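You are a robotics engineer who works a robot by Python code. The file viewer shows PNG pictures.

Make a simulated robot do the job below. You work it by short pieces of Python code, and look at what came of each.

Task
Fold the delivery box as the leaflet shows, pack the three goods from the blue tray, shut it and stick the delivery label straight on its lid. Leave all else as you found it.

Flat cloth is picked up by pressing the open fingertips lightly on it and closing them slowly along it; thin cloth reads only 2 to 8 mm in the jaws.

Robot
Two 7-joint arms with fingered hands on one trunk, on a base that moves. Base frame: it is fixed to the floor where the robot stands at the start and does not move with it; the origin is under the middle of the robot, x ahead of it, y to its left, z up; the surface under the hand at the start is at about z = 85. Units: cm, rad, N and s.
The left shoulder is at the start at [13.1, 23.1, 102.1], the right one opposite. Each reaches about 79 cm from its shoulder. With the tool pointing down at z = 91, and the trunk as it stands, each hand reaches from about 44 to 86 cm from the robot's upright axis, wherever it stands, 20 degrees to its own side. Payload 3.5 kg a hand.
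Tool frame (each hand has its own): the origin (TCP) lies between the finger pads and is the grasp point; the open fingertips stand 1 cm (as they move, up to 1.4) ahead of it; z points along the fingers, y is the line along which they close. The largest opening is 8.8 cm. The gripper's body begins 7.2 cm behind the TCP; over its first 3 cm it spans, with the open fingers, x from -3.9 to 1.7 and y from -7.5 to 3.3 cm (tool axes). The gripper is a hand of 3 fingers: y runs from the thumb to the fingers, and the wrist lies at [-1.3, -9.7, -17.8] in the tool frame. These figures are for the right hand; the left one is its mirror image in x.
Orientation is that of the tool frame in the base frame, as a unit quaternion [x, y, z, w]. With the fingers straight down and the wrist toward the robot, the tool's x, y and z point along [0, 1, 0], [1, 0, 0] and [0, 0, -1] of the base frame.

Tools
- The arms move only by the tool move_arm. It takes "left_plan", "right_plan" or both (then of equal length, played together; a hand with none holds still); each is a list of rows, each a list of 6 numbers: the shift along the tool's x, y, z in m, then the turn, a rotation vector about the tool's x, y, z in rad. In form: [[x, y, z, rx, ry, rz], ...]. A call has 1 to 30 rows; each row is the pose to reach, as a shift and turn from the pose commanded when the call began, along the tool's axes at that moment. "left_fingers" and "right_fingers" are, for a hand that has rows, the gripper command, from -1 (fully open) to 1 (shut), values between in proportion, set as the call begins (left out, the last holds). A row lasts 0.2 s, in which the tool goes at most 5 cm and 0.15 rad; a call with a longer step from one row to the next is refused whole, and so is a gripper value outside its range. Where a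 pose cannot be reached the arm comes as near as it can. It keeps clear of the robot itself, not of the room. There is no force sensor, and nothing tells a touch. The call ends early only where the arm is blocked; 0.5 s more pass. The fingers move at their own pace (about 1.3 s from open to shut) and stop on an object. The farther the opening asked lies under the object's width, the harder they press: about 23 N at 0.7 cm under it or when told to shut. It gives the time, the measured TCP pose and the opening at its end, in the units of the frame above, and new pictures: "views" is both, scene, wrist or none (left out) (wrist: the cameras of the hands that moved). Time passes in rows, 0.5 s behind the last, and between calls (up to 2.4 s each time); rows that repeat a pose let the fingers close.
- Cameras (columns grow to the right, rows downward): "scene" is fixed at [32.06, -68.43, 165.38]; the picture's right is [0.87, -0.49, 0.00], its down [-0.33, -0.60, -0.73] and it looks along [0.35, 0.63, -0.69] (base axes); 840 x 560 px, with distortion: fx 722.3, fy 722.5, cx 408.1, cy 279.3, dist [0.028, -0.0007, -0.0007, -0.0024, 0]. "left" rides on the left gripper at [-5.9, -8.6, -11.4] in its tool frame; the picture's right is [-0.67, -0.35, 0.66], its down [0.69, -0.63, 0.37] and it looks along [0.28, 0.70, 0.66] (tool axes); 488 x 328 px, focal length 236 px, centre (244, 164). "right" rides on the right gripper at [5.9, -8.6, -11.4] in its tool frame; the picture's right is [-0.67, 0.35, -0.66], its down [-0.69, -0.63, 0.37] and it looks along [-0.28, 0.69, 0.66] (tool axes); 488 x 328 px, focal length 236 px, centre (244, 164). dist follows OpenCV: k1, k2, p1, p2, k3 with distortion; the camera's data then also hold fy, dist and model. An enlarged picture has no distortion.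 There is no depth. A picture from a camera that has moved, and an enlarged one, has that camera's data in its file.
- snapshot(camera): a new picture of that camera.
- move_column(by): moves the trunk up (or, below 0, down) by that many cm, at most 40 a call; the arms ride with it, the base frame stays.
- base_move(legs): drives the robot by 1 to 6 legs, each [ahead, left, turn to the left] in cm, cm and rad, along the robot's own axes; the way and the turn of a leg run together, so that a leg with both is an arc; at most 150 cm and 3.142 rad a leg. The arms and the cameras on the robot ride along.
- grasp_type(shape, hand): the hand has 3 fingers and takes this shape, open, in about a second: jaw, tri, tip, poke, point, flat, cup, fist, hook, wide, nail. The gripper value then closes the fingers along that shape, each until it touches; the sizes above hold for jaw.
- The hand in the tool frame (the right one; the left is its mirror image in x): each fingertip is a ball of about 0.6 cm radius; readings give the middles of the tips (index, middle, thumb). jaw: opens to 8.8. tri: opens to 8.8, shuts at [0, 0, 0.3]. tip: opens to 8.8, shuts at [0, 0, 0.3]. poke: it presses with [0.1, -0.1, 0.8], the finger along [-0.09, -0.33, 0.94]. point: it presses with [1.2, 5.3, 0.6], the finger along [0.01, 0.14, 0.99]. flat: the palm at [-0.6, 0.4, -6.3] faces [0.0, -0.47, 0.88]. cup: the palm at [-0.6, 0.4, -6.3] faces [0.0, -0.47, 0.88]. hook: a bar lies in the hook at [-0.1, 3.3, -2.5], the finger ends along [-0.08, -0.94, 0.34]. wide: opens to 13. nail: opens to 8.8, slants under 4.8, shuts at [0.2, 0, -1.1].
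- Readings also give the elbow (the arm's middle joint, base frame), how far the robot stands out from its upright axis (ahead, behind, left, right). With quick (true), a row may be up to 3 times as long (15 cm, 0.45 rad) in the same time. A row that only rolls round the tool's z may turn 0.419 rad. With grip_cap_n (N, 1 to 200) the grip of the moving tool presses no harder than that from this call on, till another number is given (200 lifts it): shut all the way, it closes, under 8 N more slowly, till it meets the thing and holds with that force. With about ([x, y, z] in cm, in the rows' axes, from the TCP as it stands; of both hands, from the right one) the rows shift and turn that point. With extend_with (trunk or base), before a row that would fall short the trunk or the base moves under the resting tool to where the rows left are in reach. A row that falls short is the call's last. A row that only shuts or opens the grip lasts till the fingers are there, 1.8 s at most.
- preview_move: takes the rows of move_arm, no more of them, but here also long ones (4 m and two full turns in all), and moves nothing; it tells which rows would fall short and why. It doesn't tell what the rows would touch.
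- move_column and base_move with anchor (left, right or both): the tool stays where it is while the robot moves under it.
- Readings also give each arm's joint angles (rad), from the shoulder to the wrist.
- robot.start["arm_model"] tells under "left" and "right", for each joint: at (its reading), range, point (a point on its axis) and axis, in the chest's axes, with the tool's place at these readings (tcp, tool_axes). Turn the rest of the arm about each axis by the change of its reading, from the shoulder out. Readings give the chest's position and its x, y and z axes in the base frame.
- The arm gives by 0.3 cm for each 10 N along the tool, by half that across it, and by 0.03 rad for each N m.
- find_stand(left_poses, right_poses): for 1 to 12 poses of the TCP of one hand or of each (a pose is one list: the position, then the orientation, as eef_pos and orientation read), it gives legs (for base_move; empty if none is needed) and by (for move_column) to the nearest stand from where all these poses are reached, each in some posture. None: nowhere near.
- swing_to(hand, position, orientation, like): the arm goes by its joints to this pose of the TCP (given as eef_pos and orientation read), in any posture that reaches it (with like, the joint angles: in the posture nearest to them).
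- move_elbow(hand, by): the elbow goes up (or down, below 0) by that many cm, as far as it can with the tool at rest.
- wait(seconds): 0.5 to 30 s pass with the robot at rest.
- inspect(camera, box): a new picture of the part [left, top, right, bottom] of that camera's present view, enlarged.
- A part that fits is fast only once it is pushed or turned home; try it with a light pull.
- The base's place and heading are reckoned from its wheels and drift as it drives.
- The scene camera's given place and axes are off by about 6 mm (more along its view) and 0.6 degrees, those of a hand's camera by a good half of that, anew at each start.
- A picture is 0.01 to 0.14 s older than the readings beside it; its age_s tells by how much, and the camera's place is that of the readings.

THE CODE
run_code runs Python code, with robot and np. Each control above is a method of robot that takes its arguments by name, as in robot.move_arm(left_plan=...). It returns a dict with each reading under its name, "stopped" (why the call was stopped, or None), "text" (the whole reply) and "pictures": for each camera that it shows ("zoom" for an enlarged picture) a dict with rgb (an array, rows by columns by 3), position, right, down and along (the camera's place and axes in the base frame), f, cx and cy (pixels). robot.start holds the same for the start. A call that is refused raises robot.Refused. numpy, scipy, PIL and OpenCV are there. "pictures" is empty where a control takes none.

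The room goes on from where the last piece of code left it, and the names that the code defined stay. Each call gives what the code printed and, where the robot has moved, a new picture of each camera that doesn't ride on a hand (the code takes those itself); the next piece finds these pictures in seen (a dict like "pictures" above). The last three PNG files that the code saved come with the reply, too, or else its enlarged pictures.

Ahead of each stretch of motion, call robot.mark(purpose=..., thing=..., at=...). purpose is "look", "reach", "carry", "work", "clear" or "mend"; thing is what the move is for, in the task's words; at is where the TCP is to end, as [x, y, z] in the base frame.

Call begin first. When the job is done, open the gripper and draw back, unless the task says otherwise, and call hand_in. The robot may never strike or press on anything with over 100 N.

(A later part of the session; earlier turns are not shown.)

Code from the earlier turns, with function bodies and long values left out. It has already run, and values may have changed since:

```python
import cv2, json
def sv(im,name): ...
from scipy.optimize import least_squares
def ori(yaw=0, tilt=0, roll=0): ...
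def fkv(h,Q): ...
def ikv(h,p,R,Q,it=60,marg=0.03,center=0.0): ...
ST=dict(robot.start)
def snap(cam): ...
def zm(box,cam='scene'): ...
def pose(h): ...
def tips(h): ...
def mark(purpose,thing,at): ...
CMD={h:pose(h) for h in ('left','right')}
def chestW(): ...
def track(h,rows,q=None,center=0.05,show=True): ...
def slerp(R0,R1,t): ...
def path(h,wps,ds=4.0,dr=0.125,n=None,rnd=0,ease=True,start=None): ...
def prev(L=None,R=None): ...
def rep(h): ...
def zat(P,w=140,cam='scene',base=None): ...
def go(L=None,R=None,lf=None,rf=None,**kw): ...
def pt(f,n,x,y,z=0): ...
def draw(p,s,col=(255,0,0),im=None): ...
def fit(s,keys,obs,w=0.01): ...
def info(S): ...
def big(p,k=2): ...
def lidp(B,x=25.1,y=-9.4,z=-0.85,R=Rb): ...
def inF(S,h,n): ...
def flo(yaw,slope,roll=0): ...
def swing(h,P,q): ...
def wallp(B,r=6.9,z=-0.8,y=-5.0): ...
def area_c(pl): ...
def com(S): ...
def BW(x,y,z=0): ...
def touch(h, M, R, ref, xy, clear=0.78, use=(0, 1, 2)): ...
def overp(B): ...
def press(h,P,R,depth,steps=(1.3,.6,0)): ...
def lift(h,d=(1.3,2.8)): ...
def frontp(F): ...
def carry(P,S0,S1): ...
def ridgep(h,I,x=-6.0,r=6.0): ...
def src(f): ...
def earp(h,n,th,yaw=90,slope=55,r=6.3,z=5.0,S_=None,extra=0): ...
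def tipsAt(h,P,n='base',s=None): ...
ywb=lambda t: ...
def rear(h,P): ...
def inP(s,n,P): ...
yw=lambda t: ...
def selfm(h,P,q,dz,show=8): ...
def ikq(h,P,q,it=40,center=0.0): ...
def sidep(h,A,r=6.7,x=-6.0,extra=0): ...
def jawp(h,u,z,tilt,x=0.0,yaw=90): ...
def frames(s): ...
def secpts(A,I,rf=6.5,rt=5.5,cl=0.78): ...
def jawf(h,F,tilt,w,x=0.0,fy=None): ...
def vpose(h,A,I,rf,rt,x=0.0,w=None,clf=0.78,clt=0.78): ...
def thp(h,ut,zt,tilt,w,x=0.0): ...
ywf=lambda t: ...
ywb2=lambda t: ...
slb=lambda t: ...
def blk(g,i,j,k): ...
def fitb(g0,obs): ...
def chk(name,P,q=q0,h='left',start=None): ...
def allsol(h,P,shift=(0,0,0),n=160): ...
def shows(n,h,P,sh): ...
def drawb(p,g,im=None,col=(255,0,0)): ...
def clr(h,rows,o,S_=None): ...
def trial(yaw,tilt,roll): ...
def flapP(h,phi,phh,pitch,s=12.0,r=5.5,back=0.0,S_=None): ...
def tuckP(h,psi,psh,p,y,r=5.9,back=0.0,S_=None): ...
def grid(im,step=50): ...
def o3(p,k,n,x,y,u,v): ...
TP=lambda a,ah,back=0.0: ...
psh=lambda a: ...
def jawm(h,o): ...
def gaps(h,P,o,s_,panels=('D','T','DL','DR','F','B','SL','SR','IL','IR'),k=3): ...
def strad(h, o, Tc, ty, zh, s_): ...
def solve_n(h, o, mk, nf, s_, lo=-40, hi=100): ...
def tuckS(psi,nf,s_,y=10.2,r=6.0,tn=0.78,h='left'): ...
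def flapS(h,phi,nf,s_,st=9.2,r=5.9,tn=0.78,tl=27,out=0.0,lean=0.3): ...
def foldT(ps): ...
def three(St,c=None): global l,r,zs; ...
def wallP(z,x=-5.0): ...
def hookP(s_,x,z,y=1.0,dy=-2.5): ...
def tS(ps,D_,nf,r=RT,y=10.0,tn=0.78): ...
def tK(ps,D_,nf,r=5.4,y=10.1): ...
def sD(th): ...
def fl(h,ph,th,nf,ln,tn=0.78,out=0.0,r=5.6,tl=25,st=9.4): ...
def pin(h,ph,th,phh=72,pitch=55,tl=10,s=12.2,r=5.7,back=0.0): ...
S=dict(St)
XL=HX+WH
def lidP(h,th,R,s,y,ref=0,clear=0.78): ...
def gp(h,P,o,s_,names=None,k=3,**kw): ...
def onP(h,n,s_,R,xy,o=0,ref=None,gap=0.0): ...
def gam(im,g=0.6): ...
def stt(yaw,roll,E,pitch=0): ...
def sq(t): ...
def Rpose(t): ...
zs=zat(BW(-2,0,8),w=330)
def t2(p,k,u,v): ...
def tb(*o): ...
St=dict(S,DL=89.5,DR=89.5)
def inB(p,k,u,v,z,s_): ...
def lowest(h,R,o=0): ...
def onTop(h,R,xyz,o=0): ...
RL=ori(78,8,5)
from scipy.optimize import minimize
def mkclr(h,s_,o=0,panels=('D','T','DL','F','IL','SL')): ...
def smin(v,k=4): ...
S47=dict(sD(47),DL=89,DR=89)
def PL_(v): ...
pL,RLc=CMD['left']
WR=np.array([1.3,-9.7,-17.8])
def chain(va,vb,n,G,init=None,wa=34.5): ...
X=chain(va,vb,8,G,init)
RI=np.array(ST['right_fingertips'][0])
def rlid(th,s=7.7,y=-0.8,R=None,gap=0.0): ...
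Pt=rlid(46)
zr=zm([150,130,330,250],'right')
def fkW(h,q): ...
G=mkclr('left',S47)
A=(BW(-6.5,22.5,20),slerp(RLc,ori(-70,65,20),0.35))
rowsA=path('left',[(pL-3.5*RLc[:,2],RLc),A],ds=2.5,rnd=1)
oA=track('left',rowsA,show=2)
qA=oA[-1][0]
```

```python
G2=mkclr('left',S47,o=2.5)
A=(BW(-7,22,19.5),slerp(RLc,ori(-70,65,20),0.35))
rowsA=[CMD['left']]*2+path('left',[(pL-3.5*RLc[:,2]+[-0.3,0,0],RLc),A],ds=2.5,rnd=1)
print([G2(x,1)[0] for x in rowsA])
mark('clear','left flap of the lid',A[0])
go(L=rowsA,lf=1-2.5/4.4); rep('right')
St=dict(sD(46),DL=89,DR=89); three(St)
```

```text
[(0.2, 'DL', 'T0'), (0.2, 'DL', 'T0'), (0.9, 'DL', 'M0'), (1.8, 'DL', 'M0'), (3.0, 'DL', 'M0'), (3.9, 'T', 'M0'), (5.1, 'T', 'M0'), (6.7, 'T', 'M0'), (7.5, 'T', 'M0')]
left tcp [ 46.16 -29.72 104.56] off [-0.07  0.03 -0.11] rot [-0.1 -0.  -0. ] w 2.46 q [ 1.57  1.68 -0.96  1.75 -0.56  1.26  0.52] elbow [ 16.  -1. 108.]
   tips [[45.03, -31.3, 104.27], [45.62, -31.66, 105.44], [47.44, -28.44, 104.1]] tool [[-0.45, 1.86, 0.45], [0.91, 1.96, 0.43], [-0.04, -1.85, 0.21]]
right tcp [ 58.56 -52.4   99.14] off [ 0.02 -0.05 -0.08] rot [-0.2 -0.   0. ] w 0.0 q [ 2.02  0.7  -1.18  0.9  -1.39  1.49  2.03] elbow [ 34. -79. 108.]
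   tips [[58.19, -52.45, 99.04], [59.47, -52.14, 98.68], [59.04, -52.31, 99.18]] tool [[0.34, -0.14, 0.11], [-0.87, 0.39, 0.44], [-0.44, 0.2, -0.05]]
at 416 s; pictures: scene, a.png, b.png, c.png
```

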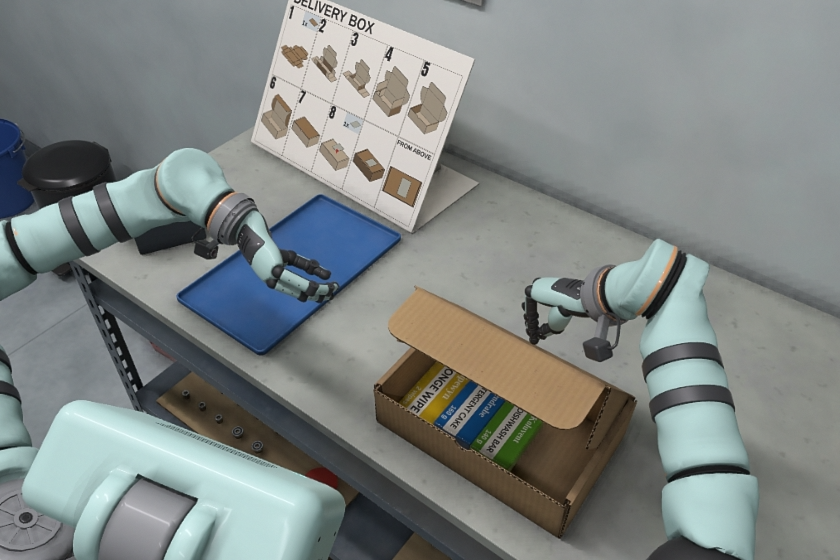

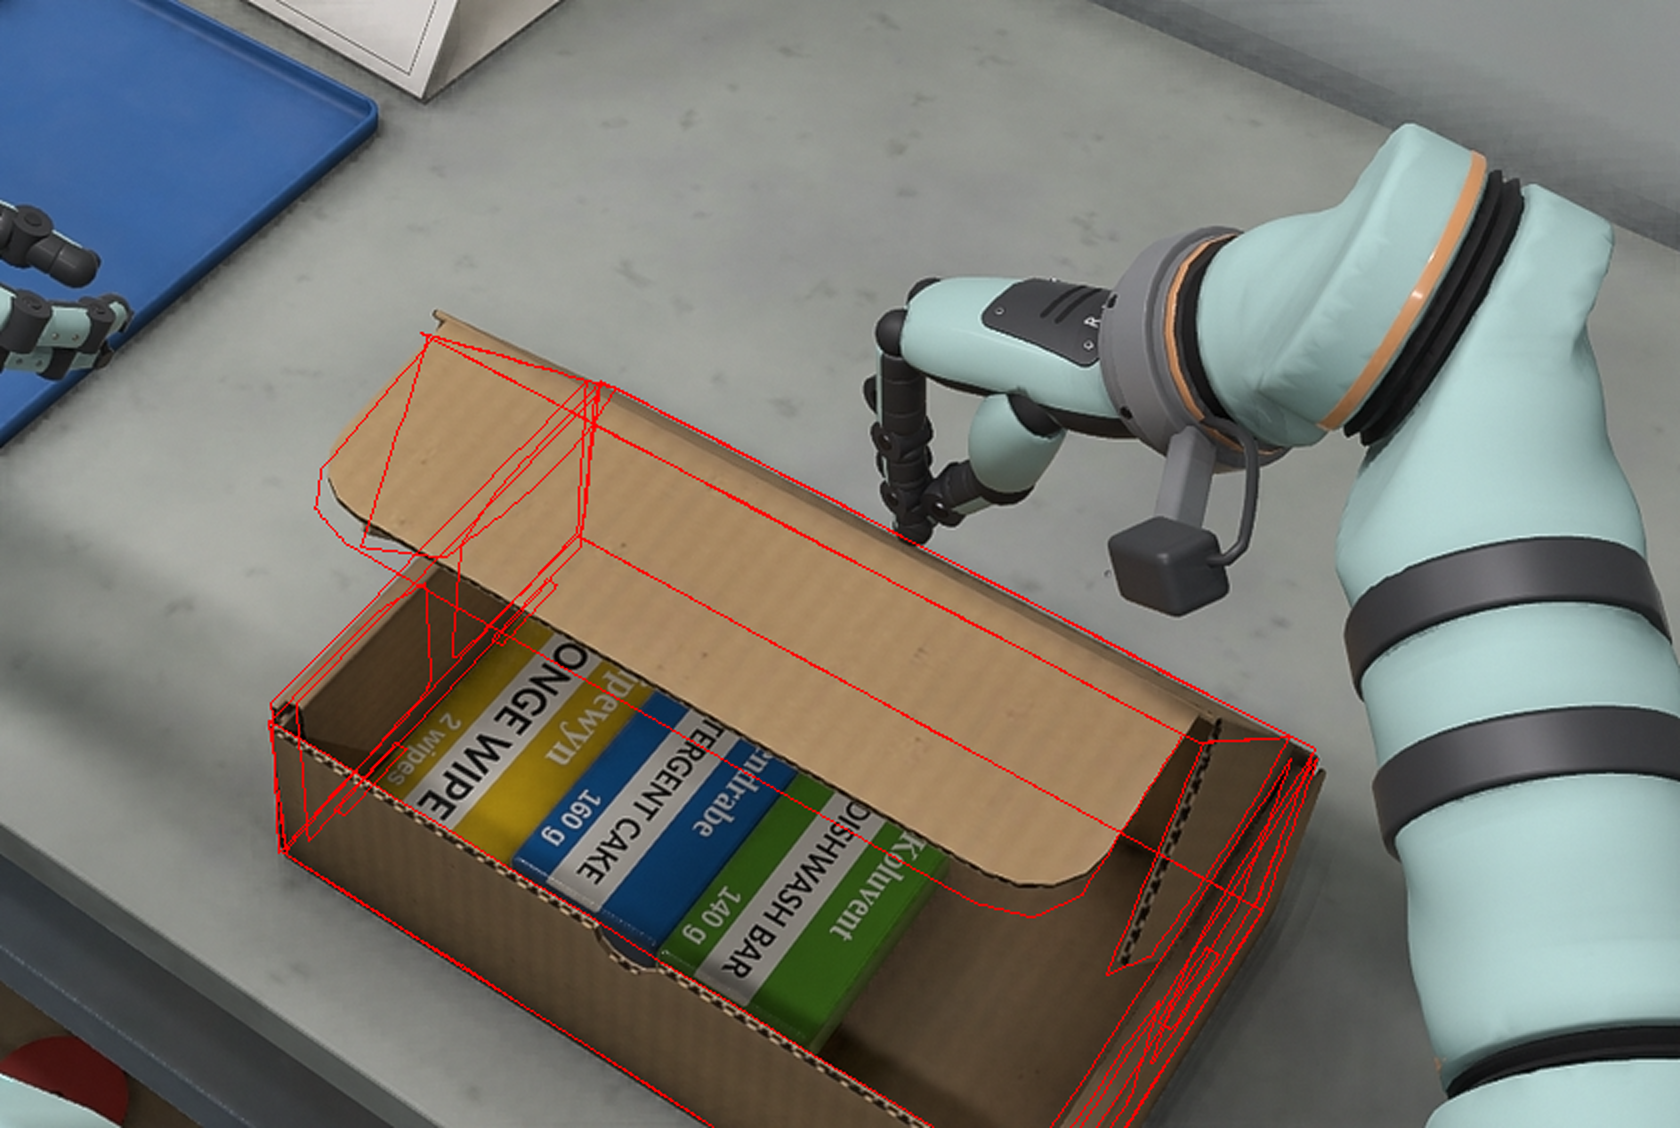

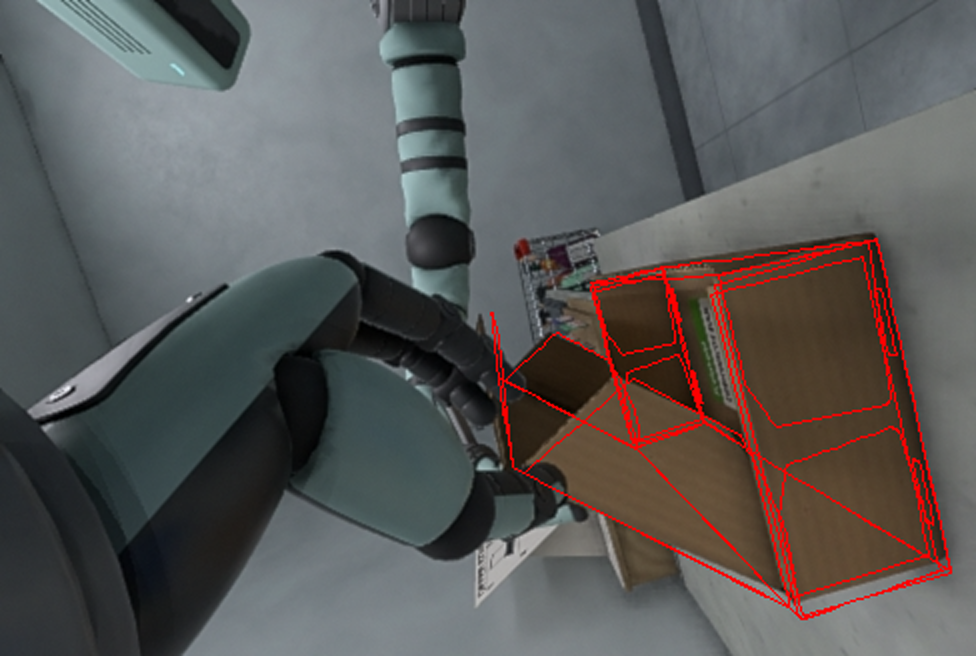

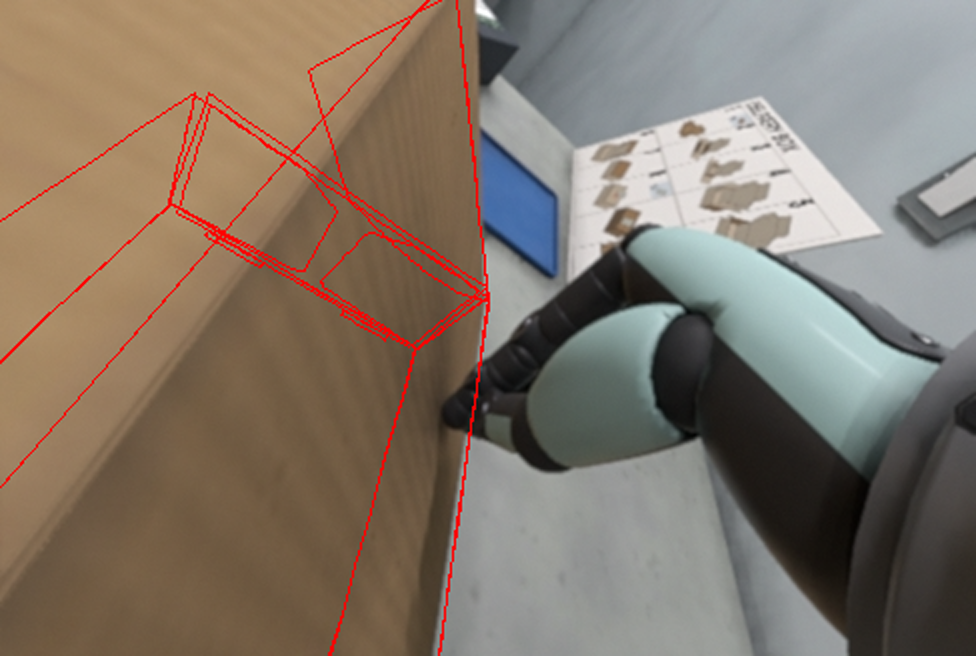

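```python
obs=[o3(zs,2,'D',33.47,12.55,435,314),o3(zs,2,'D',33.47,-12.55,1221,718),o3(zs,2,'T',40.55,10,365,516),o3(zs,2,'T',40.55,-10,1020,886),o3(zs,2,'D',16.57,-12.55,1290,742)]
S2=fit(S,['D','T','B'],obs); S.update({k:S2[k] for k in('D','T','B')}); TH=180-S['B']-S['D']; print(TH)
St=dict(S,DL=89,DR=89); print('index in lid',inP(St,'D',tips('right')[0]), gp('right',pose('right'),0,St,['cam','flange'],2))
G=mkclr('left',St,o=0.5)
va=np.array([-9,20,16,-68,28,26.]); vb=np.array([-2.0,9.3,3.6,-8,11,9.])
mid=np.array([-7.5,11,11,-55,28,25.])
X=chain(va,vb,7,G,np.r_[np.linspace(va,mid,4)[1:],np.linspace(mid,vb,6)[1:-1]])
for v in X: P=PL_(v); print(np.round(v,1),G(P,1),np.round(P[0]+P[1]@WR))
qA=np.array(ST['left_joint angles']); B=PL_(va); qB,e,pts=ikq('left',B,[qA[0],qA[1],qA[2],qA[3],1.2,-0.7,-0.8],center=0.02); print(np.round(qB,2),e)
for t in np.linspace(0,1,7):
    P,pts=fkW('left',qA+(qB-qA)*t); print('   ',np.round(inP(S,'base',P[0]),1),G(P,1)[0])
o=track('left',path('left',[PL_(v) for v in X[1:]],ds=2,start=B),q=qB,show=2)
```

```text
{'D': 45.5, 'T': 61.09, 'B': 85.69} res mm [1.8 1.8 2.  7.7 1.6]
48.80451052354511
index in lid [24.2 -0.9 -0.5] [(1.8, 'T', 'cam'), (1.9, 'D', 'cam')]
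[ -9.  20.  16. -68.  28.  26.] [(6.7, 'T', 'M1'), (6.8, 'T', 'I1'), (6.9, 'T', 'M1h')] [ 34. -17. 112.]
[ -9.   16.8  14.3 -66.2  29.9  24.1] [(4.0, 'DL', 'M0'), (4.4, 'DL', 'I0'), (4.5, 'T', 'M1h')] [ 34. -20. 110.]
[ -8.7  13.8  12.6 -63.4  31.5  22.5] [(2.0, 'DL', 'M0'), (2.7, 'DL', 'M1'), (2.9, 'T', 'M2h')] [ 34. -23. 108.]
[ -7.8  11.2  11.2 -58.4  32.6  21.4] [(2.0, 'T', 'M3'), (2.0, 'IL', 'T0'), (2.2, 'DL', 'M1')] [ 34. -27. 106.]
[ -6.2   9.6   9.7 -50.6  32.3  20.3] [(2.0, 'T', 'palm'), (2.1, 'IL', 'T1'), (2.2, 'IL', 'T0')] [ 34. -30. 105.]
[ -4.3   8.8   8.3 -40.7  30.   18.6] [(2.0, 'F', 'T2'), (2.1, 'IL', 'T1h'), (2.2, 'T', 'palm')] [ 35. -33. 104.]
[ -2.7   8.6   6.7 -29.8  26.3  16.1] [(2.0, 'DL', 'palm'), (2.0, 'F', 'T2h'), (2.3, 'T', 'ring')] [ 35. -37. 103.]
[ -1.9   8.9   4.8 -19.   21.6  13. ] [(1.8, 'F', 'T3'), (1.9, 'F', 'T2h'), (2.2, 'DL', 'palm')] [ 36. -39. 103.]
[-2.   9.3  3.6 -8.  11.   9. ] [(1.3, 'T', 'ring'), (1.5, 'T', 'wrist'), (1.6, 'T', 'ring')] [ 38. -42. 104.]
[ 1.52  1.83 -0.93  2.15  2.52 -0.57 -0.84] 9.320730042847788e-13
    [-7.5 22.  19.7] (8.3, 'T', 'M0')
    [-6.1 19.8 26.9] (9.0, 'T', 'I0')
    [-3.5 20.8 31.3] (12.4, 'D', 'I0')
    [-0.6 22.9 31.2] (13.6, 'D', 'I0')
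    [ 0.3 24.  26.9] (11.7, 'D', 'I0')
    [-2.5 22.9 20.8] (8.5, 'D', 'I1')
    [-9. 20. 16.] (6.7, 'T', 'M1')
0 [ 1.51  1.8  -0.92  2.17  2.44 -0.53 -0.77] err 0.00 elbow [ 13.   0. 109.] wrist [ 34. -18. 111.]
2 [ 1.55  1.71 -0.99  2.24  2.05 -0.41 -0.43] err 0.00 elbow [ 15.  -0. 108.] wrist [ 34. -22. 109.]
4 [ 1.63  1.59 -1.11  2.28  1.35 -0.39  0.27] err 0.00 elbow [ 19.  -2. 107.] wrist [ 34. -26. 106.]
6 [ 1.54  1.4  -1.02  2.29  0.94 -0.73  0.85] err 0.00 elbow [ 23.  -4. 104.] wrist [ 34. -30. 105.]
8 [ 1.56  1.22 -1.03  2.26  0.93 -1.14  1.17] err 0.00 elbow [ 27.  -7. 102.] wrist [ 35. -34. 104.]
10 [ 1.6   1.09 -1.07  2.19  1.01 -1.47  1.44] err 0.00 elbow [ 29. -10. 101.] wrist [ 36. -38. 103.]
12 [ 1.66  1.   -1.1   2.1   1.2  -1.72  1.67] err 0.00 elbow [ 31. -12. 101.] wrist [ 37. -40. 104.]
14 [ 1.72  0.96 -1.14  2.02  1.37 -1.84  1.8 ] err 0.00 elbow [ 32. -14. 102.] wrist [ 38. -42. 104.]
at 416 s; pictures: none, as the robot has not moved
```

```python
S['T']=57; St=dict(S,DL=89,DR=89); G=mkclr('left',St,o=0.5)
FA=np.array([-1.0,4.5,6.5])/7.97; FD=np.array([0.55,-0.83,-0.03])
def chain(va,vb,n,G,init=None,wa=33.5,want=2.2):
    sc=np.array([1,1,1,.16,.2,.16]); X0=np.linspace(va,vb,n+2)[1:-1] if init is None else init
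    def f(x):
        X=np.r_[[va],x.reshape(-1,6)/sc,[vb]]; r=[]
        for i in range(len(X)-1):
            for t in (0.5,1):
                P=PL_(X[i]+(X[i+1]-X[i])*t); g=G(P); r.append(3*np.sqrt((np.maximum(0,want-g)**4).sum()+1e-9)); r.append(0.7*max(0,wa-(P[0]+P[1]@WR)[0]))
                r.append(10*max(0,0.8-np.arccos(np.clip((P[1]@FA)@FD,-1,1))))
        Z=X*sc; return np.r_[r,0.5*np.diff(Z,axis=0).ravel(),0.6*np.diff(Z,2,axis=0).ravel()]
    so=least_squares(f,(X0*sc).ravel(),max_nfev=50); return np.r_[[va],so.x.reshape(-1,6)/sc,[vb]]
va=np.array([-9,20.5,15,-50,10,22.]); vb=np.array([-2.0,9.3,3.4,-8,13,9.])
mid=np.array([-7.5,11,10.5,-45,20,20.])
X=chain(va,vb,7,G,np.r_[np.linspace(va,mid,4)[1:],np.linspace(mid,vb,6)[1:-1]])
for v in X: P=PL_(v); print(np.round(v,1),G(P,1),np.round(P[0]+P[1]@WR))
B=PL_(va); qB,e,pts=ikq('left',B,[qA[0],qA[1],qA[2],qA[3],1.6,-0.9,-0.3],center=0.02); print(np.round(qB,2),e)
for t in np.linspace(0,1,7):
    P,pts=fkW('left',qA+(qB-qA)*t); print('   ',np.round(inP(S,'base',P[0]),1),G(P,1)[0])
o=track('left',path('left',[PL_(v) for v in X[1:]],ds=2,start=B),q=qB,show=2)
```

```text
[ -9.   20.5  15.  -50.   10.   22. ] [(6.3, 'T', 'I2'), (6.4, 'T', 'I2h'), (6.5, 'T', 'M2h')] [ 32. -25. 115.]
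[ -8.8  17.2  13.3 -51.6   9.6  19.8] [(3.5, 'T', 'M3'), (3.8, 'T', 'M2h'), (4.0, 'DL', 'M1')] [ 33. -27. 114.]
[ -8.7  14.   11.7 -51.6  11.   21.5] [(1.9, 'T', 'M3'), (2.0, 'DL', 'M1'), (2.4, 'DL', 'M1h')] [ 33. -30. 112.]
[ -8.   11.   10.7 -48.5  14.3  26.7] [(1.8, 'T', 'palm'), (1.8, 'IL', 'T0'), (1.9, 'F', 'T0')] [ 32. -34. 110.]
[ -6.3   9.5   9.3 -40.8  17.5  27.8] [(1.8, 'T', 'palm'), (1.9, 'F', 'T1'), (2.1, 'F', 'T0')] [ 33. -37. 107.]
[ -4.6   9.3   8.  -31.6  19.7  22.9] [(2.0, 'F', 'T1h'), (2.1, 'F', 'T2'), (2.1, 'T', 'ring')] [ 34. -38. 106.]
[ -3.3   9.3   6.6 -23.1  19.9  17.4] [(2.0, 'T', 'ring'), (2.0, 'F', 'T2'), (2.1, 'F', 'T2h')] [ 35. -39. 105.]
[ -2.5   9.3   5.  -15.2  17.4  13. ] [(1.9, 'F', 'T2h'), (2.0, 'T', 'ring'), (2.0, 'T', 'ring')] [ 36. -40. 104.]
[-2.   9.3  3.4 -8.  13.   9. ] [(2.0, 'T', 'wrist'), (2.1, 'DL', 'palm'), (2.1, 'IL', 'M0')] [ 38. -42. 104.]
[ 1.72  1.65 -0.9   2.24  1.84 -1.16  0.45] 1.608192900574023e-14
    [-7.5 22.  19.7] (8.2, 'T', 'M0')
    [-5.3 18.7 26.2] (7.4, 'T', 'I0')
    [-2.9 18.  30.4] (10.1, 'D', 'I0')
    [-0.8 18.6 30.7] (10.8, 'D', 'I0')
    [-0.4 19.3 27.1] (8.2, 'D', 'I0')
    [-3.1 19.7 21.1] (5.5, 'D', 'I1')
    [-9.  20.5 15. ] (6.3, 'T', 'I2')
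0 [ 1.72  1.62 -0.9   2.24  1.82 -1.17  0.49] err 0.00 elbow [ 18.  -2. 109.] wrist [ 33. -25. 115.]
2 [ 1.72  1.51 -0.93  2.25  1.73 -1.19  0.6 ] err 0.00 elbow [ 21.  -3. 108.] wrist [ 33. -28. 113.]
4 [ 1.72  1.38 -0.97  2.3   1.52 -1.25  0.78] err 0.00 elbow [ 24.  -5. 107.] wrist [ 33. -32. 111.]
6 [ 1.73  1.23 -1.04  2.31  1.28 -1.41  1.04] err 0.00 elbow [ 27.  -8. 105.] wrist [ 32. -36. 108.]
8 [ 1.7   1.13 -1.08  2.25  1.18 -1.55  1.31] err 0.00 elbow [ 29. -10. 104.] wrist [ 34. -38. 106.]
10 [ 1.69  1.05 -1.11  2.17  1.19 -1.67  1.56] err 0.00 elbow [ 30. -11. 103.] wrist [ 36. -40. 105.]
12 [ 1.71  0.98 -1.15  2.07  1.29 -1.8   1.78] err 0.00 elbow [ 32. -13. 102.] wrist [ 37. -41. 104.]
13 [ 1.72  0.97 -1.16  2.05  1.32 -1.82  1.82] err 0.00 elbow [ 32. -14. 102.] wrist [ 38. -42. 104.]
at 416 s; pictures: none, as the robot has not moved
```

```python
mark('mend','sponge wipes: move them off the left wall',PL_(vb)[0])
swing('left',B,qB); rep('right')
rows=path('left',[PL_(v) for v in X[1:]],ds=1.9)
print(min(G(x,1)[0] for x in rows)); o=track('left',rows,show=4); prev(rows,None)
```

```text
None
left tcp [ 44.28 -31.32 100.17] off [ 0.03 -0.04  0.  ] rot [-0.2 -0.2 -0.1] w 2.47 q [ 1.77  1.68 -0.93  2.25  1.86 -1.15  0.45] elbow [ 16.  -1. 110.]
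   tips [[45.22, -33.02, 99.9], [46.23, -32.29, 100.44], [43.22, -29.81, 99.71]] tool [[-0.45, 1.86, 0.45], [0.91, 1.96, 0.43], [-0.02, -1.89, 0.15]]
right tcp [ 58.56 -52.41  99.09] off [ 0.02 -0.06 -0.13] rot [-0.2 -0.   0. ] w 0.0 q [ 2.03  0.71 -1.18  0.91 -1.4   1.49  2.03] elbow [ 35. -80. 108.]
   tips [[58.21, -52.53, 98.88], [59.47, -52.15, 98.63], [59.03, -52.32, 99.13]] tool [[0.3, -0.22, 0.21], [-0.87, 0.39, 0.44], [-0.44, 0.2, -0.05]]
(1.6, 'T', 'palm')
0 [ 1.76  1.63 -0.94  2.24  1.83 -1.16  0.48] err 0.00 elbow [ 18.  -2. 109.] wrist [ 33. -25. 115.]
4 [ 1.76  1.4  -1.    2.3   1.54 -1.23  0.77] err 0.00 elbow [ 24.  -5. 107.] wrist [ 33. -32. 111.]
8 [ 1.74  1.14 -1.1   2.26  1.19 -1.53  1.31] err 0.00 elbow [ 29. -10. 104.] wrist [ 34. -38. 106.]
12 [ 1.74  0.99 -1.17  2.08  1.31 -1.79  1.79] err 0.00 elbow [ 32. -13. 103.] wrist [ 37. -41. 104.]
13 [ 1.75  0.98 -1.18  2.06  1.33 -1.81  1.83] err 0.00 elbow [ 32. -14. 103.] wrist [ 38. -42. 104.]
every row is in reach
left fingertips at the last pose, as now bent (base frame): [[66.2, -18.5, 88.5], [65.9, -17.1, 88.7], [62.5, -18.8, 88.0]]
at 419 s; pictures: scene
```

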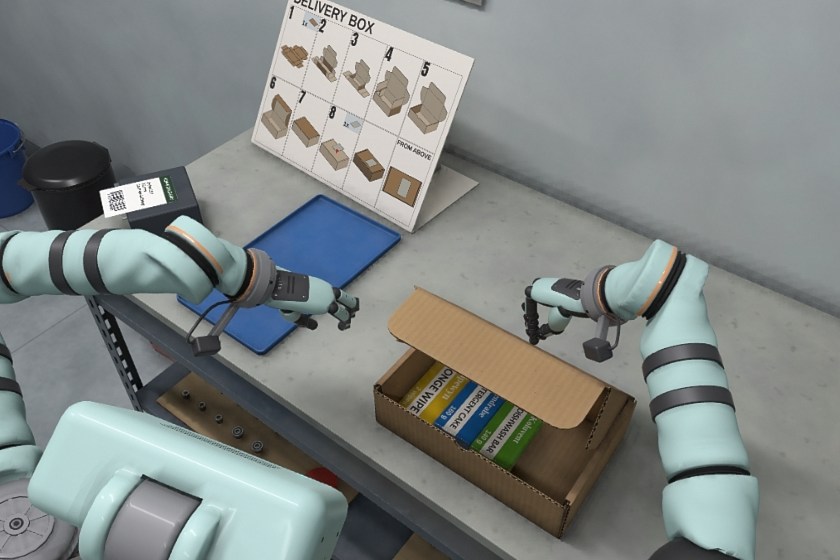

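```python
go(L=path('left',[PL_(v) for v in X[1:5]],ds=1.9),lf=1)
three(St)
```

```text
left tcp [ 47.14 -42.24  94.41] off [ 0.03  0.01 -0.04] rot [-0.1  0.2 -0.1] w 0.0 q [ 1.78  1.21 -1.08  2.32  1.25 -1.45  1.13] elbow [ 28.  -8. 106.]
   tips [[47.01, -42.58, 93.91], [47.87, -41.62, 94.68], [47.24, -42.04, 94.34]] tool [[-0.53, 0.03, 0.31], [0.97, 0.08, 0.24], [0.16, -0.1, 0.14]]
at 423 s; pictures: scene, a.png, b.png, c.png
```

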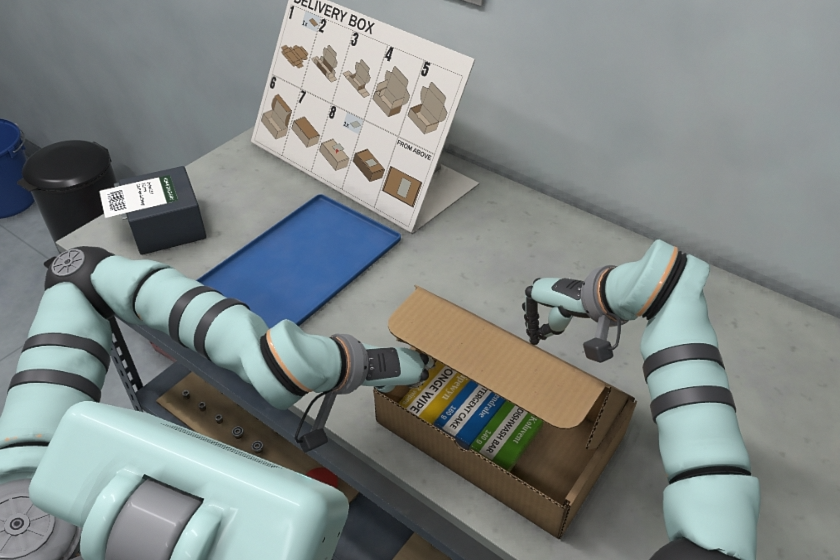

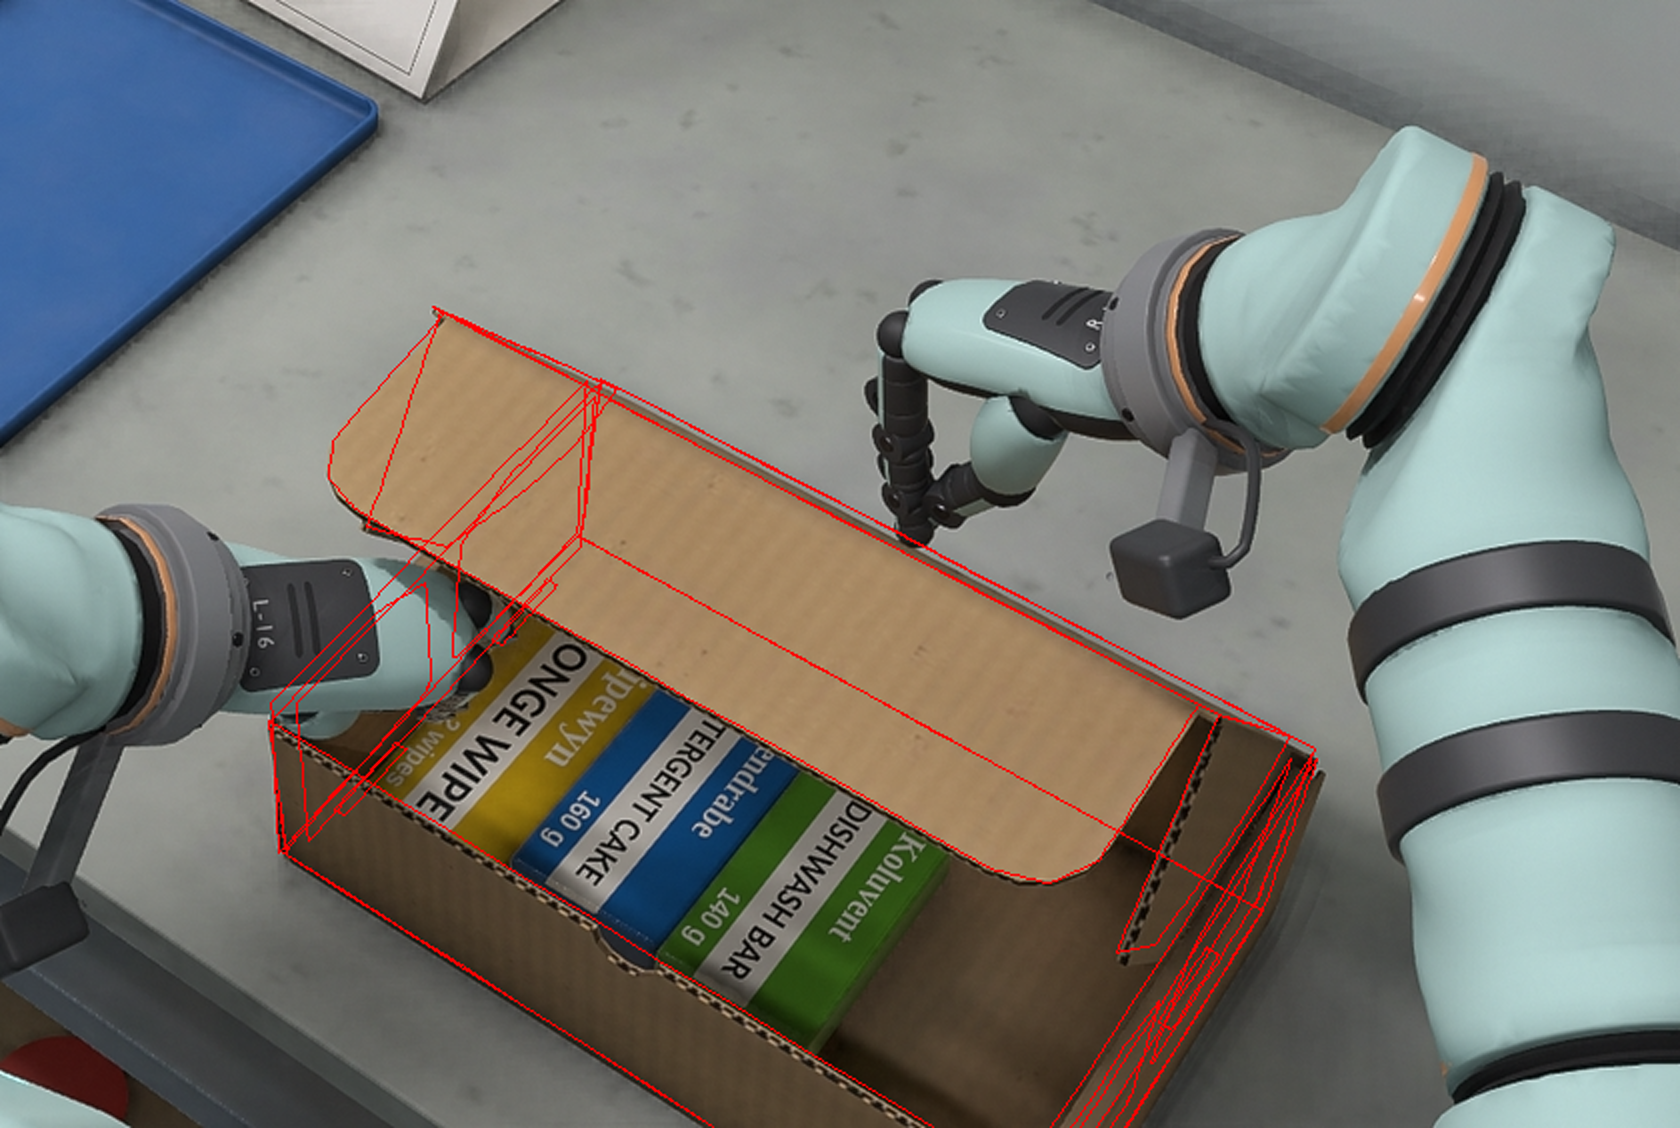

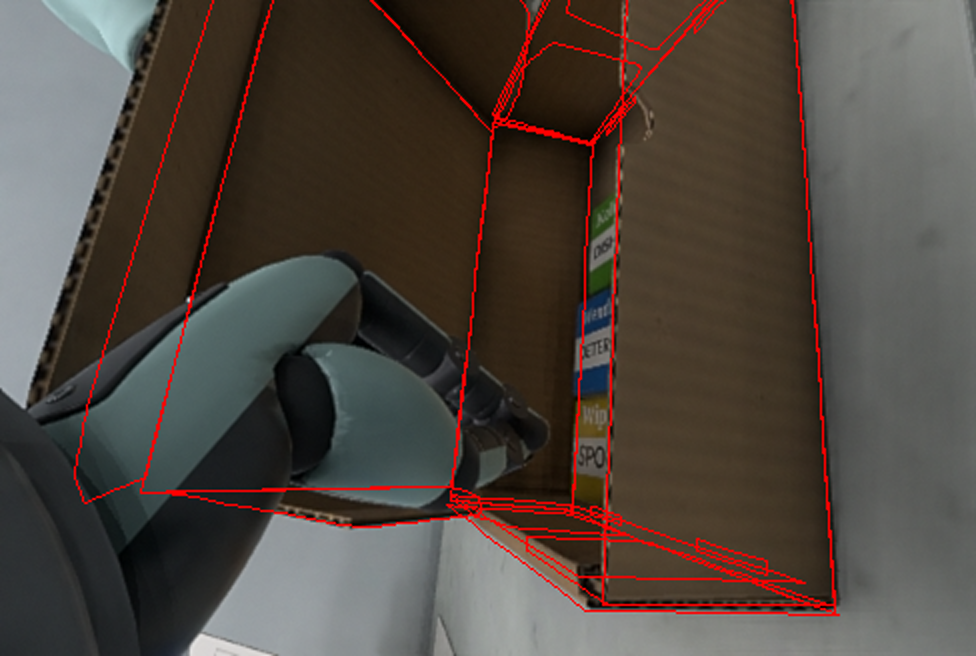

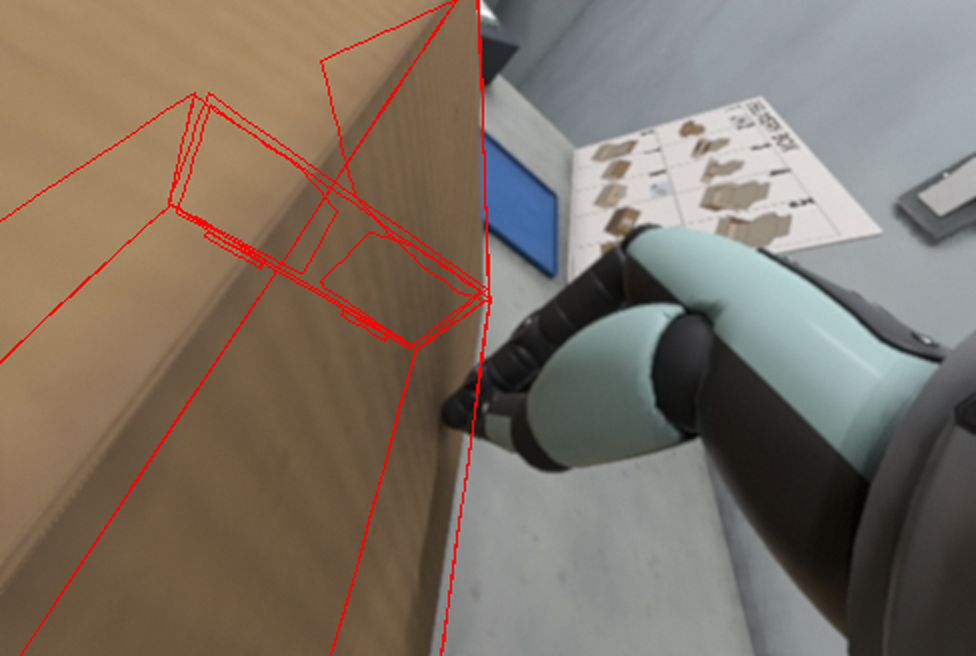

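```python
vp=np.array([-2.0,9.5,2.15,-6,13,8.])
rows=path('left',[PL_(v) for v in X[5:]],ds=1.7,ease=False)+[PL_(np.r_[vp[:2],2.7,vp[3:]]),PL_(np.r_[vp[:2],2.35,vp[3:]]),PL_(vp)]
print(min(G(x,1)[0] for x in rows))
go(L=rows)
print([inP(S,'base',t).tolist() for t in tips('left')])
three(St)
```

```text
(1.3, 'F', 'ring')
left tcp [ 51.31 -42.34  87.34] off [-0.09 -0.17  0.02] rot [-0.  -0.2 -0.1] w 0.0 q [ 1.73  0.98 -1.19  2.08  1.32 -1.84  1.9 ] elbow [ 31. -14. 102.]
   tips [[51.0, -42.72, 87.01], [51.9, -41.44, 87.19], [51.52, -42.02, 87.34]] tool [[-0.45, -0.32, 0.2], [0.93, 0.41, 0.39], [0.34, 0.16, 0.09]]
[[-2.4, 9.0, 1.8], [-1.5, 10.2, 2.0], [-1.9, 9.7, 2.2]]
at 427 s; pictures: scene, a.png, b.png, c.png
```

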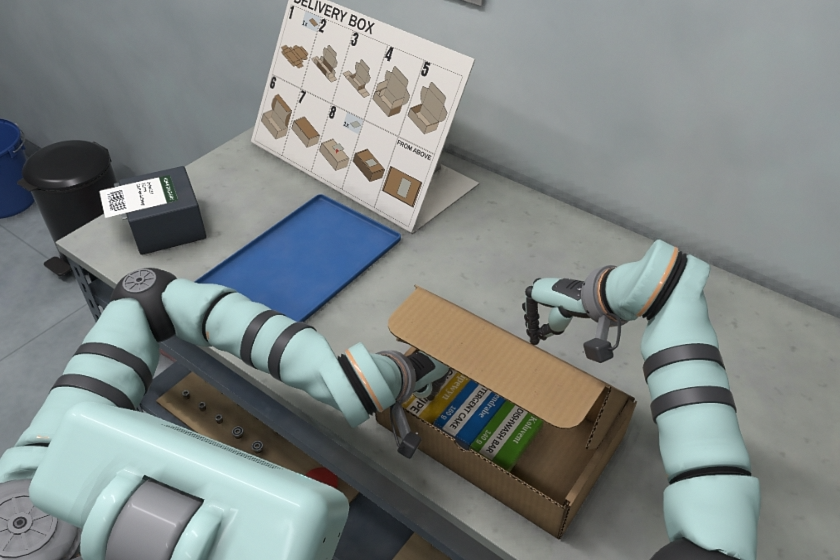

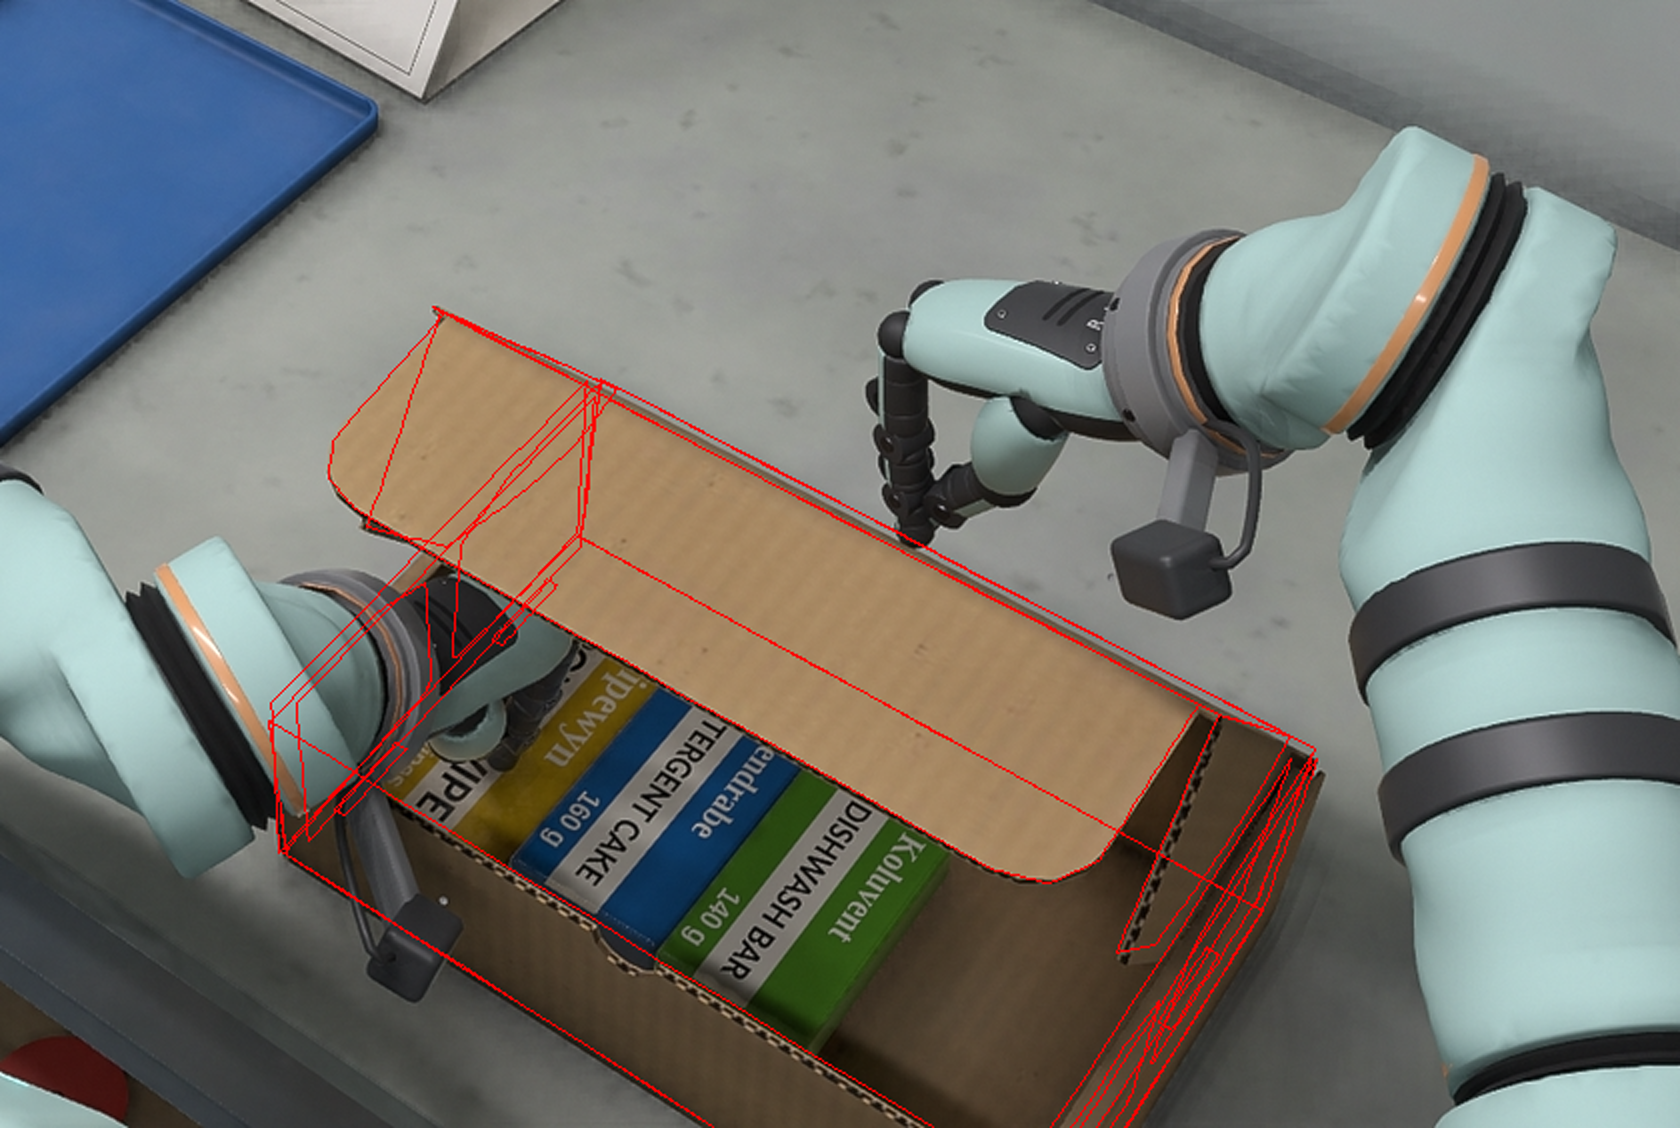

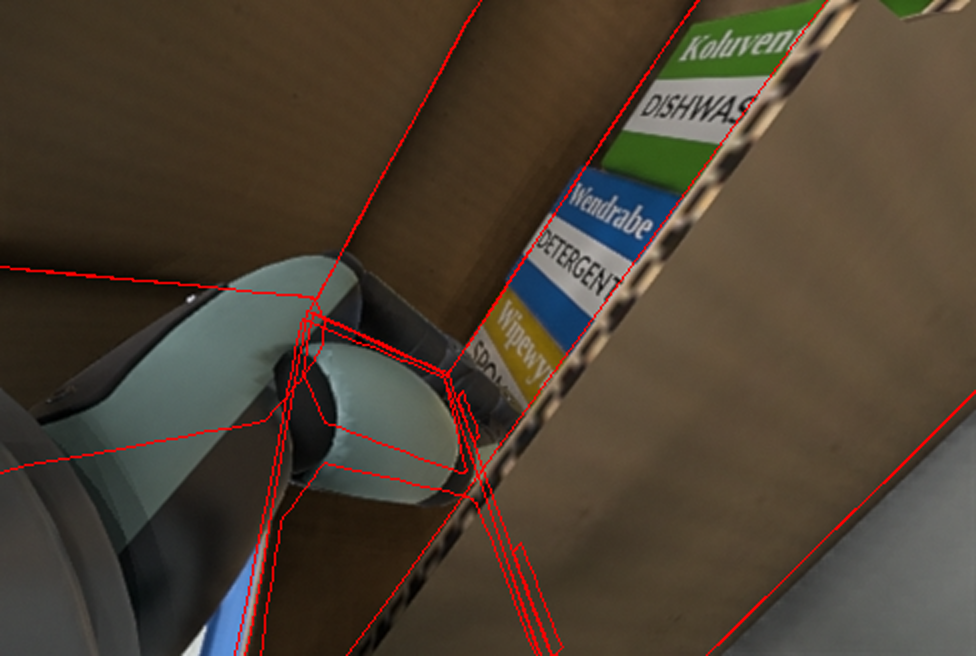

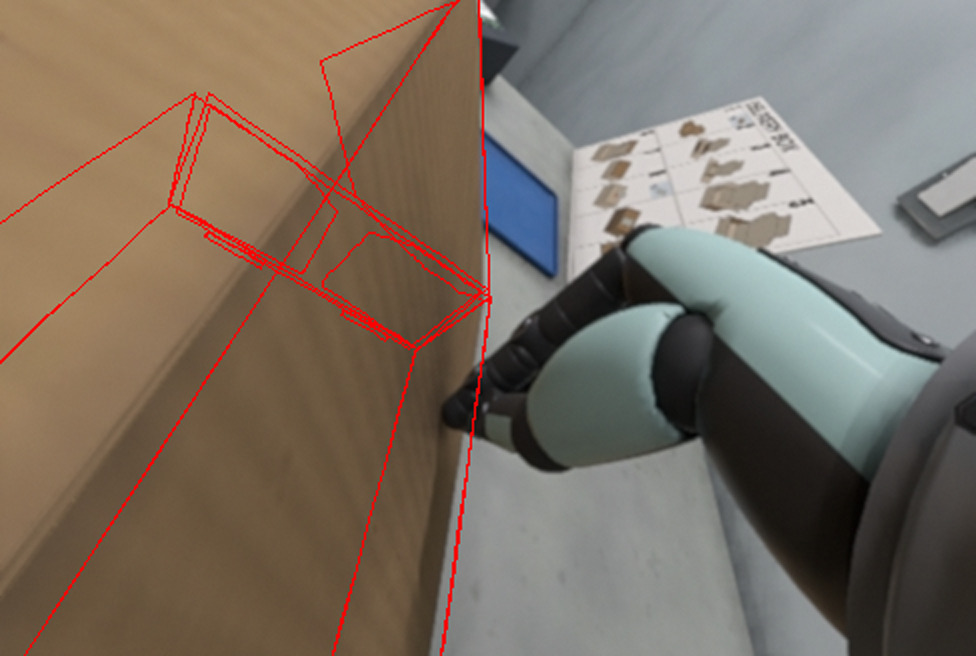

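```python
z1=zat(BW(-2,8,2),w=130); sv(cv2.resize(gam(z1['rgb'],.55),None,fx=1.6,fy=1.6,interpolation=cv2.INTER_CUBIC),'a.png')
l=snap('left'); zl=zm([200,0,420,230],'left'); sv(cv2.resize(gam(zl['rgb'],.6),None,fx=3,fy=3,interpolation=cv2.INTER_CUBIC),'b.png')
```

```text
at 427 s; pictures: a.png, b.png
```

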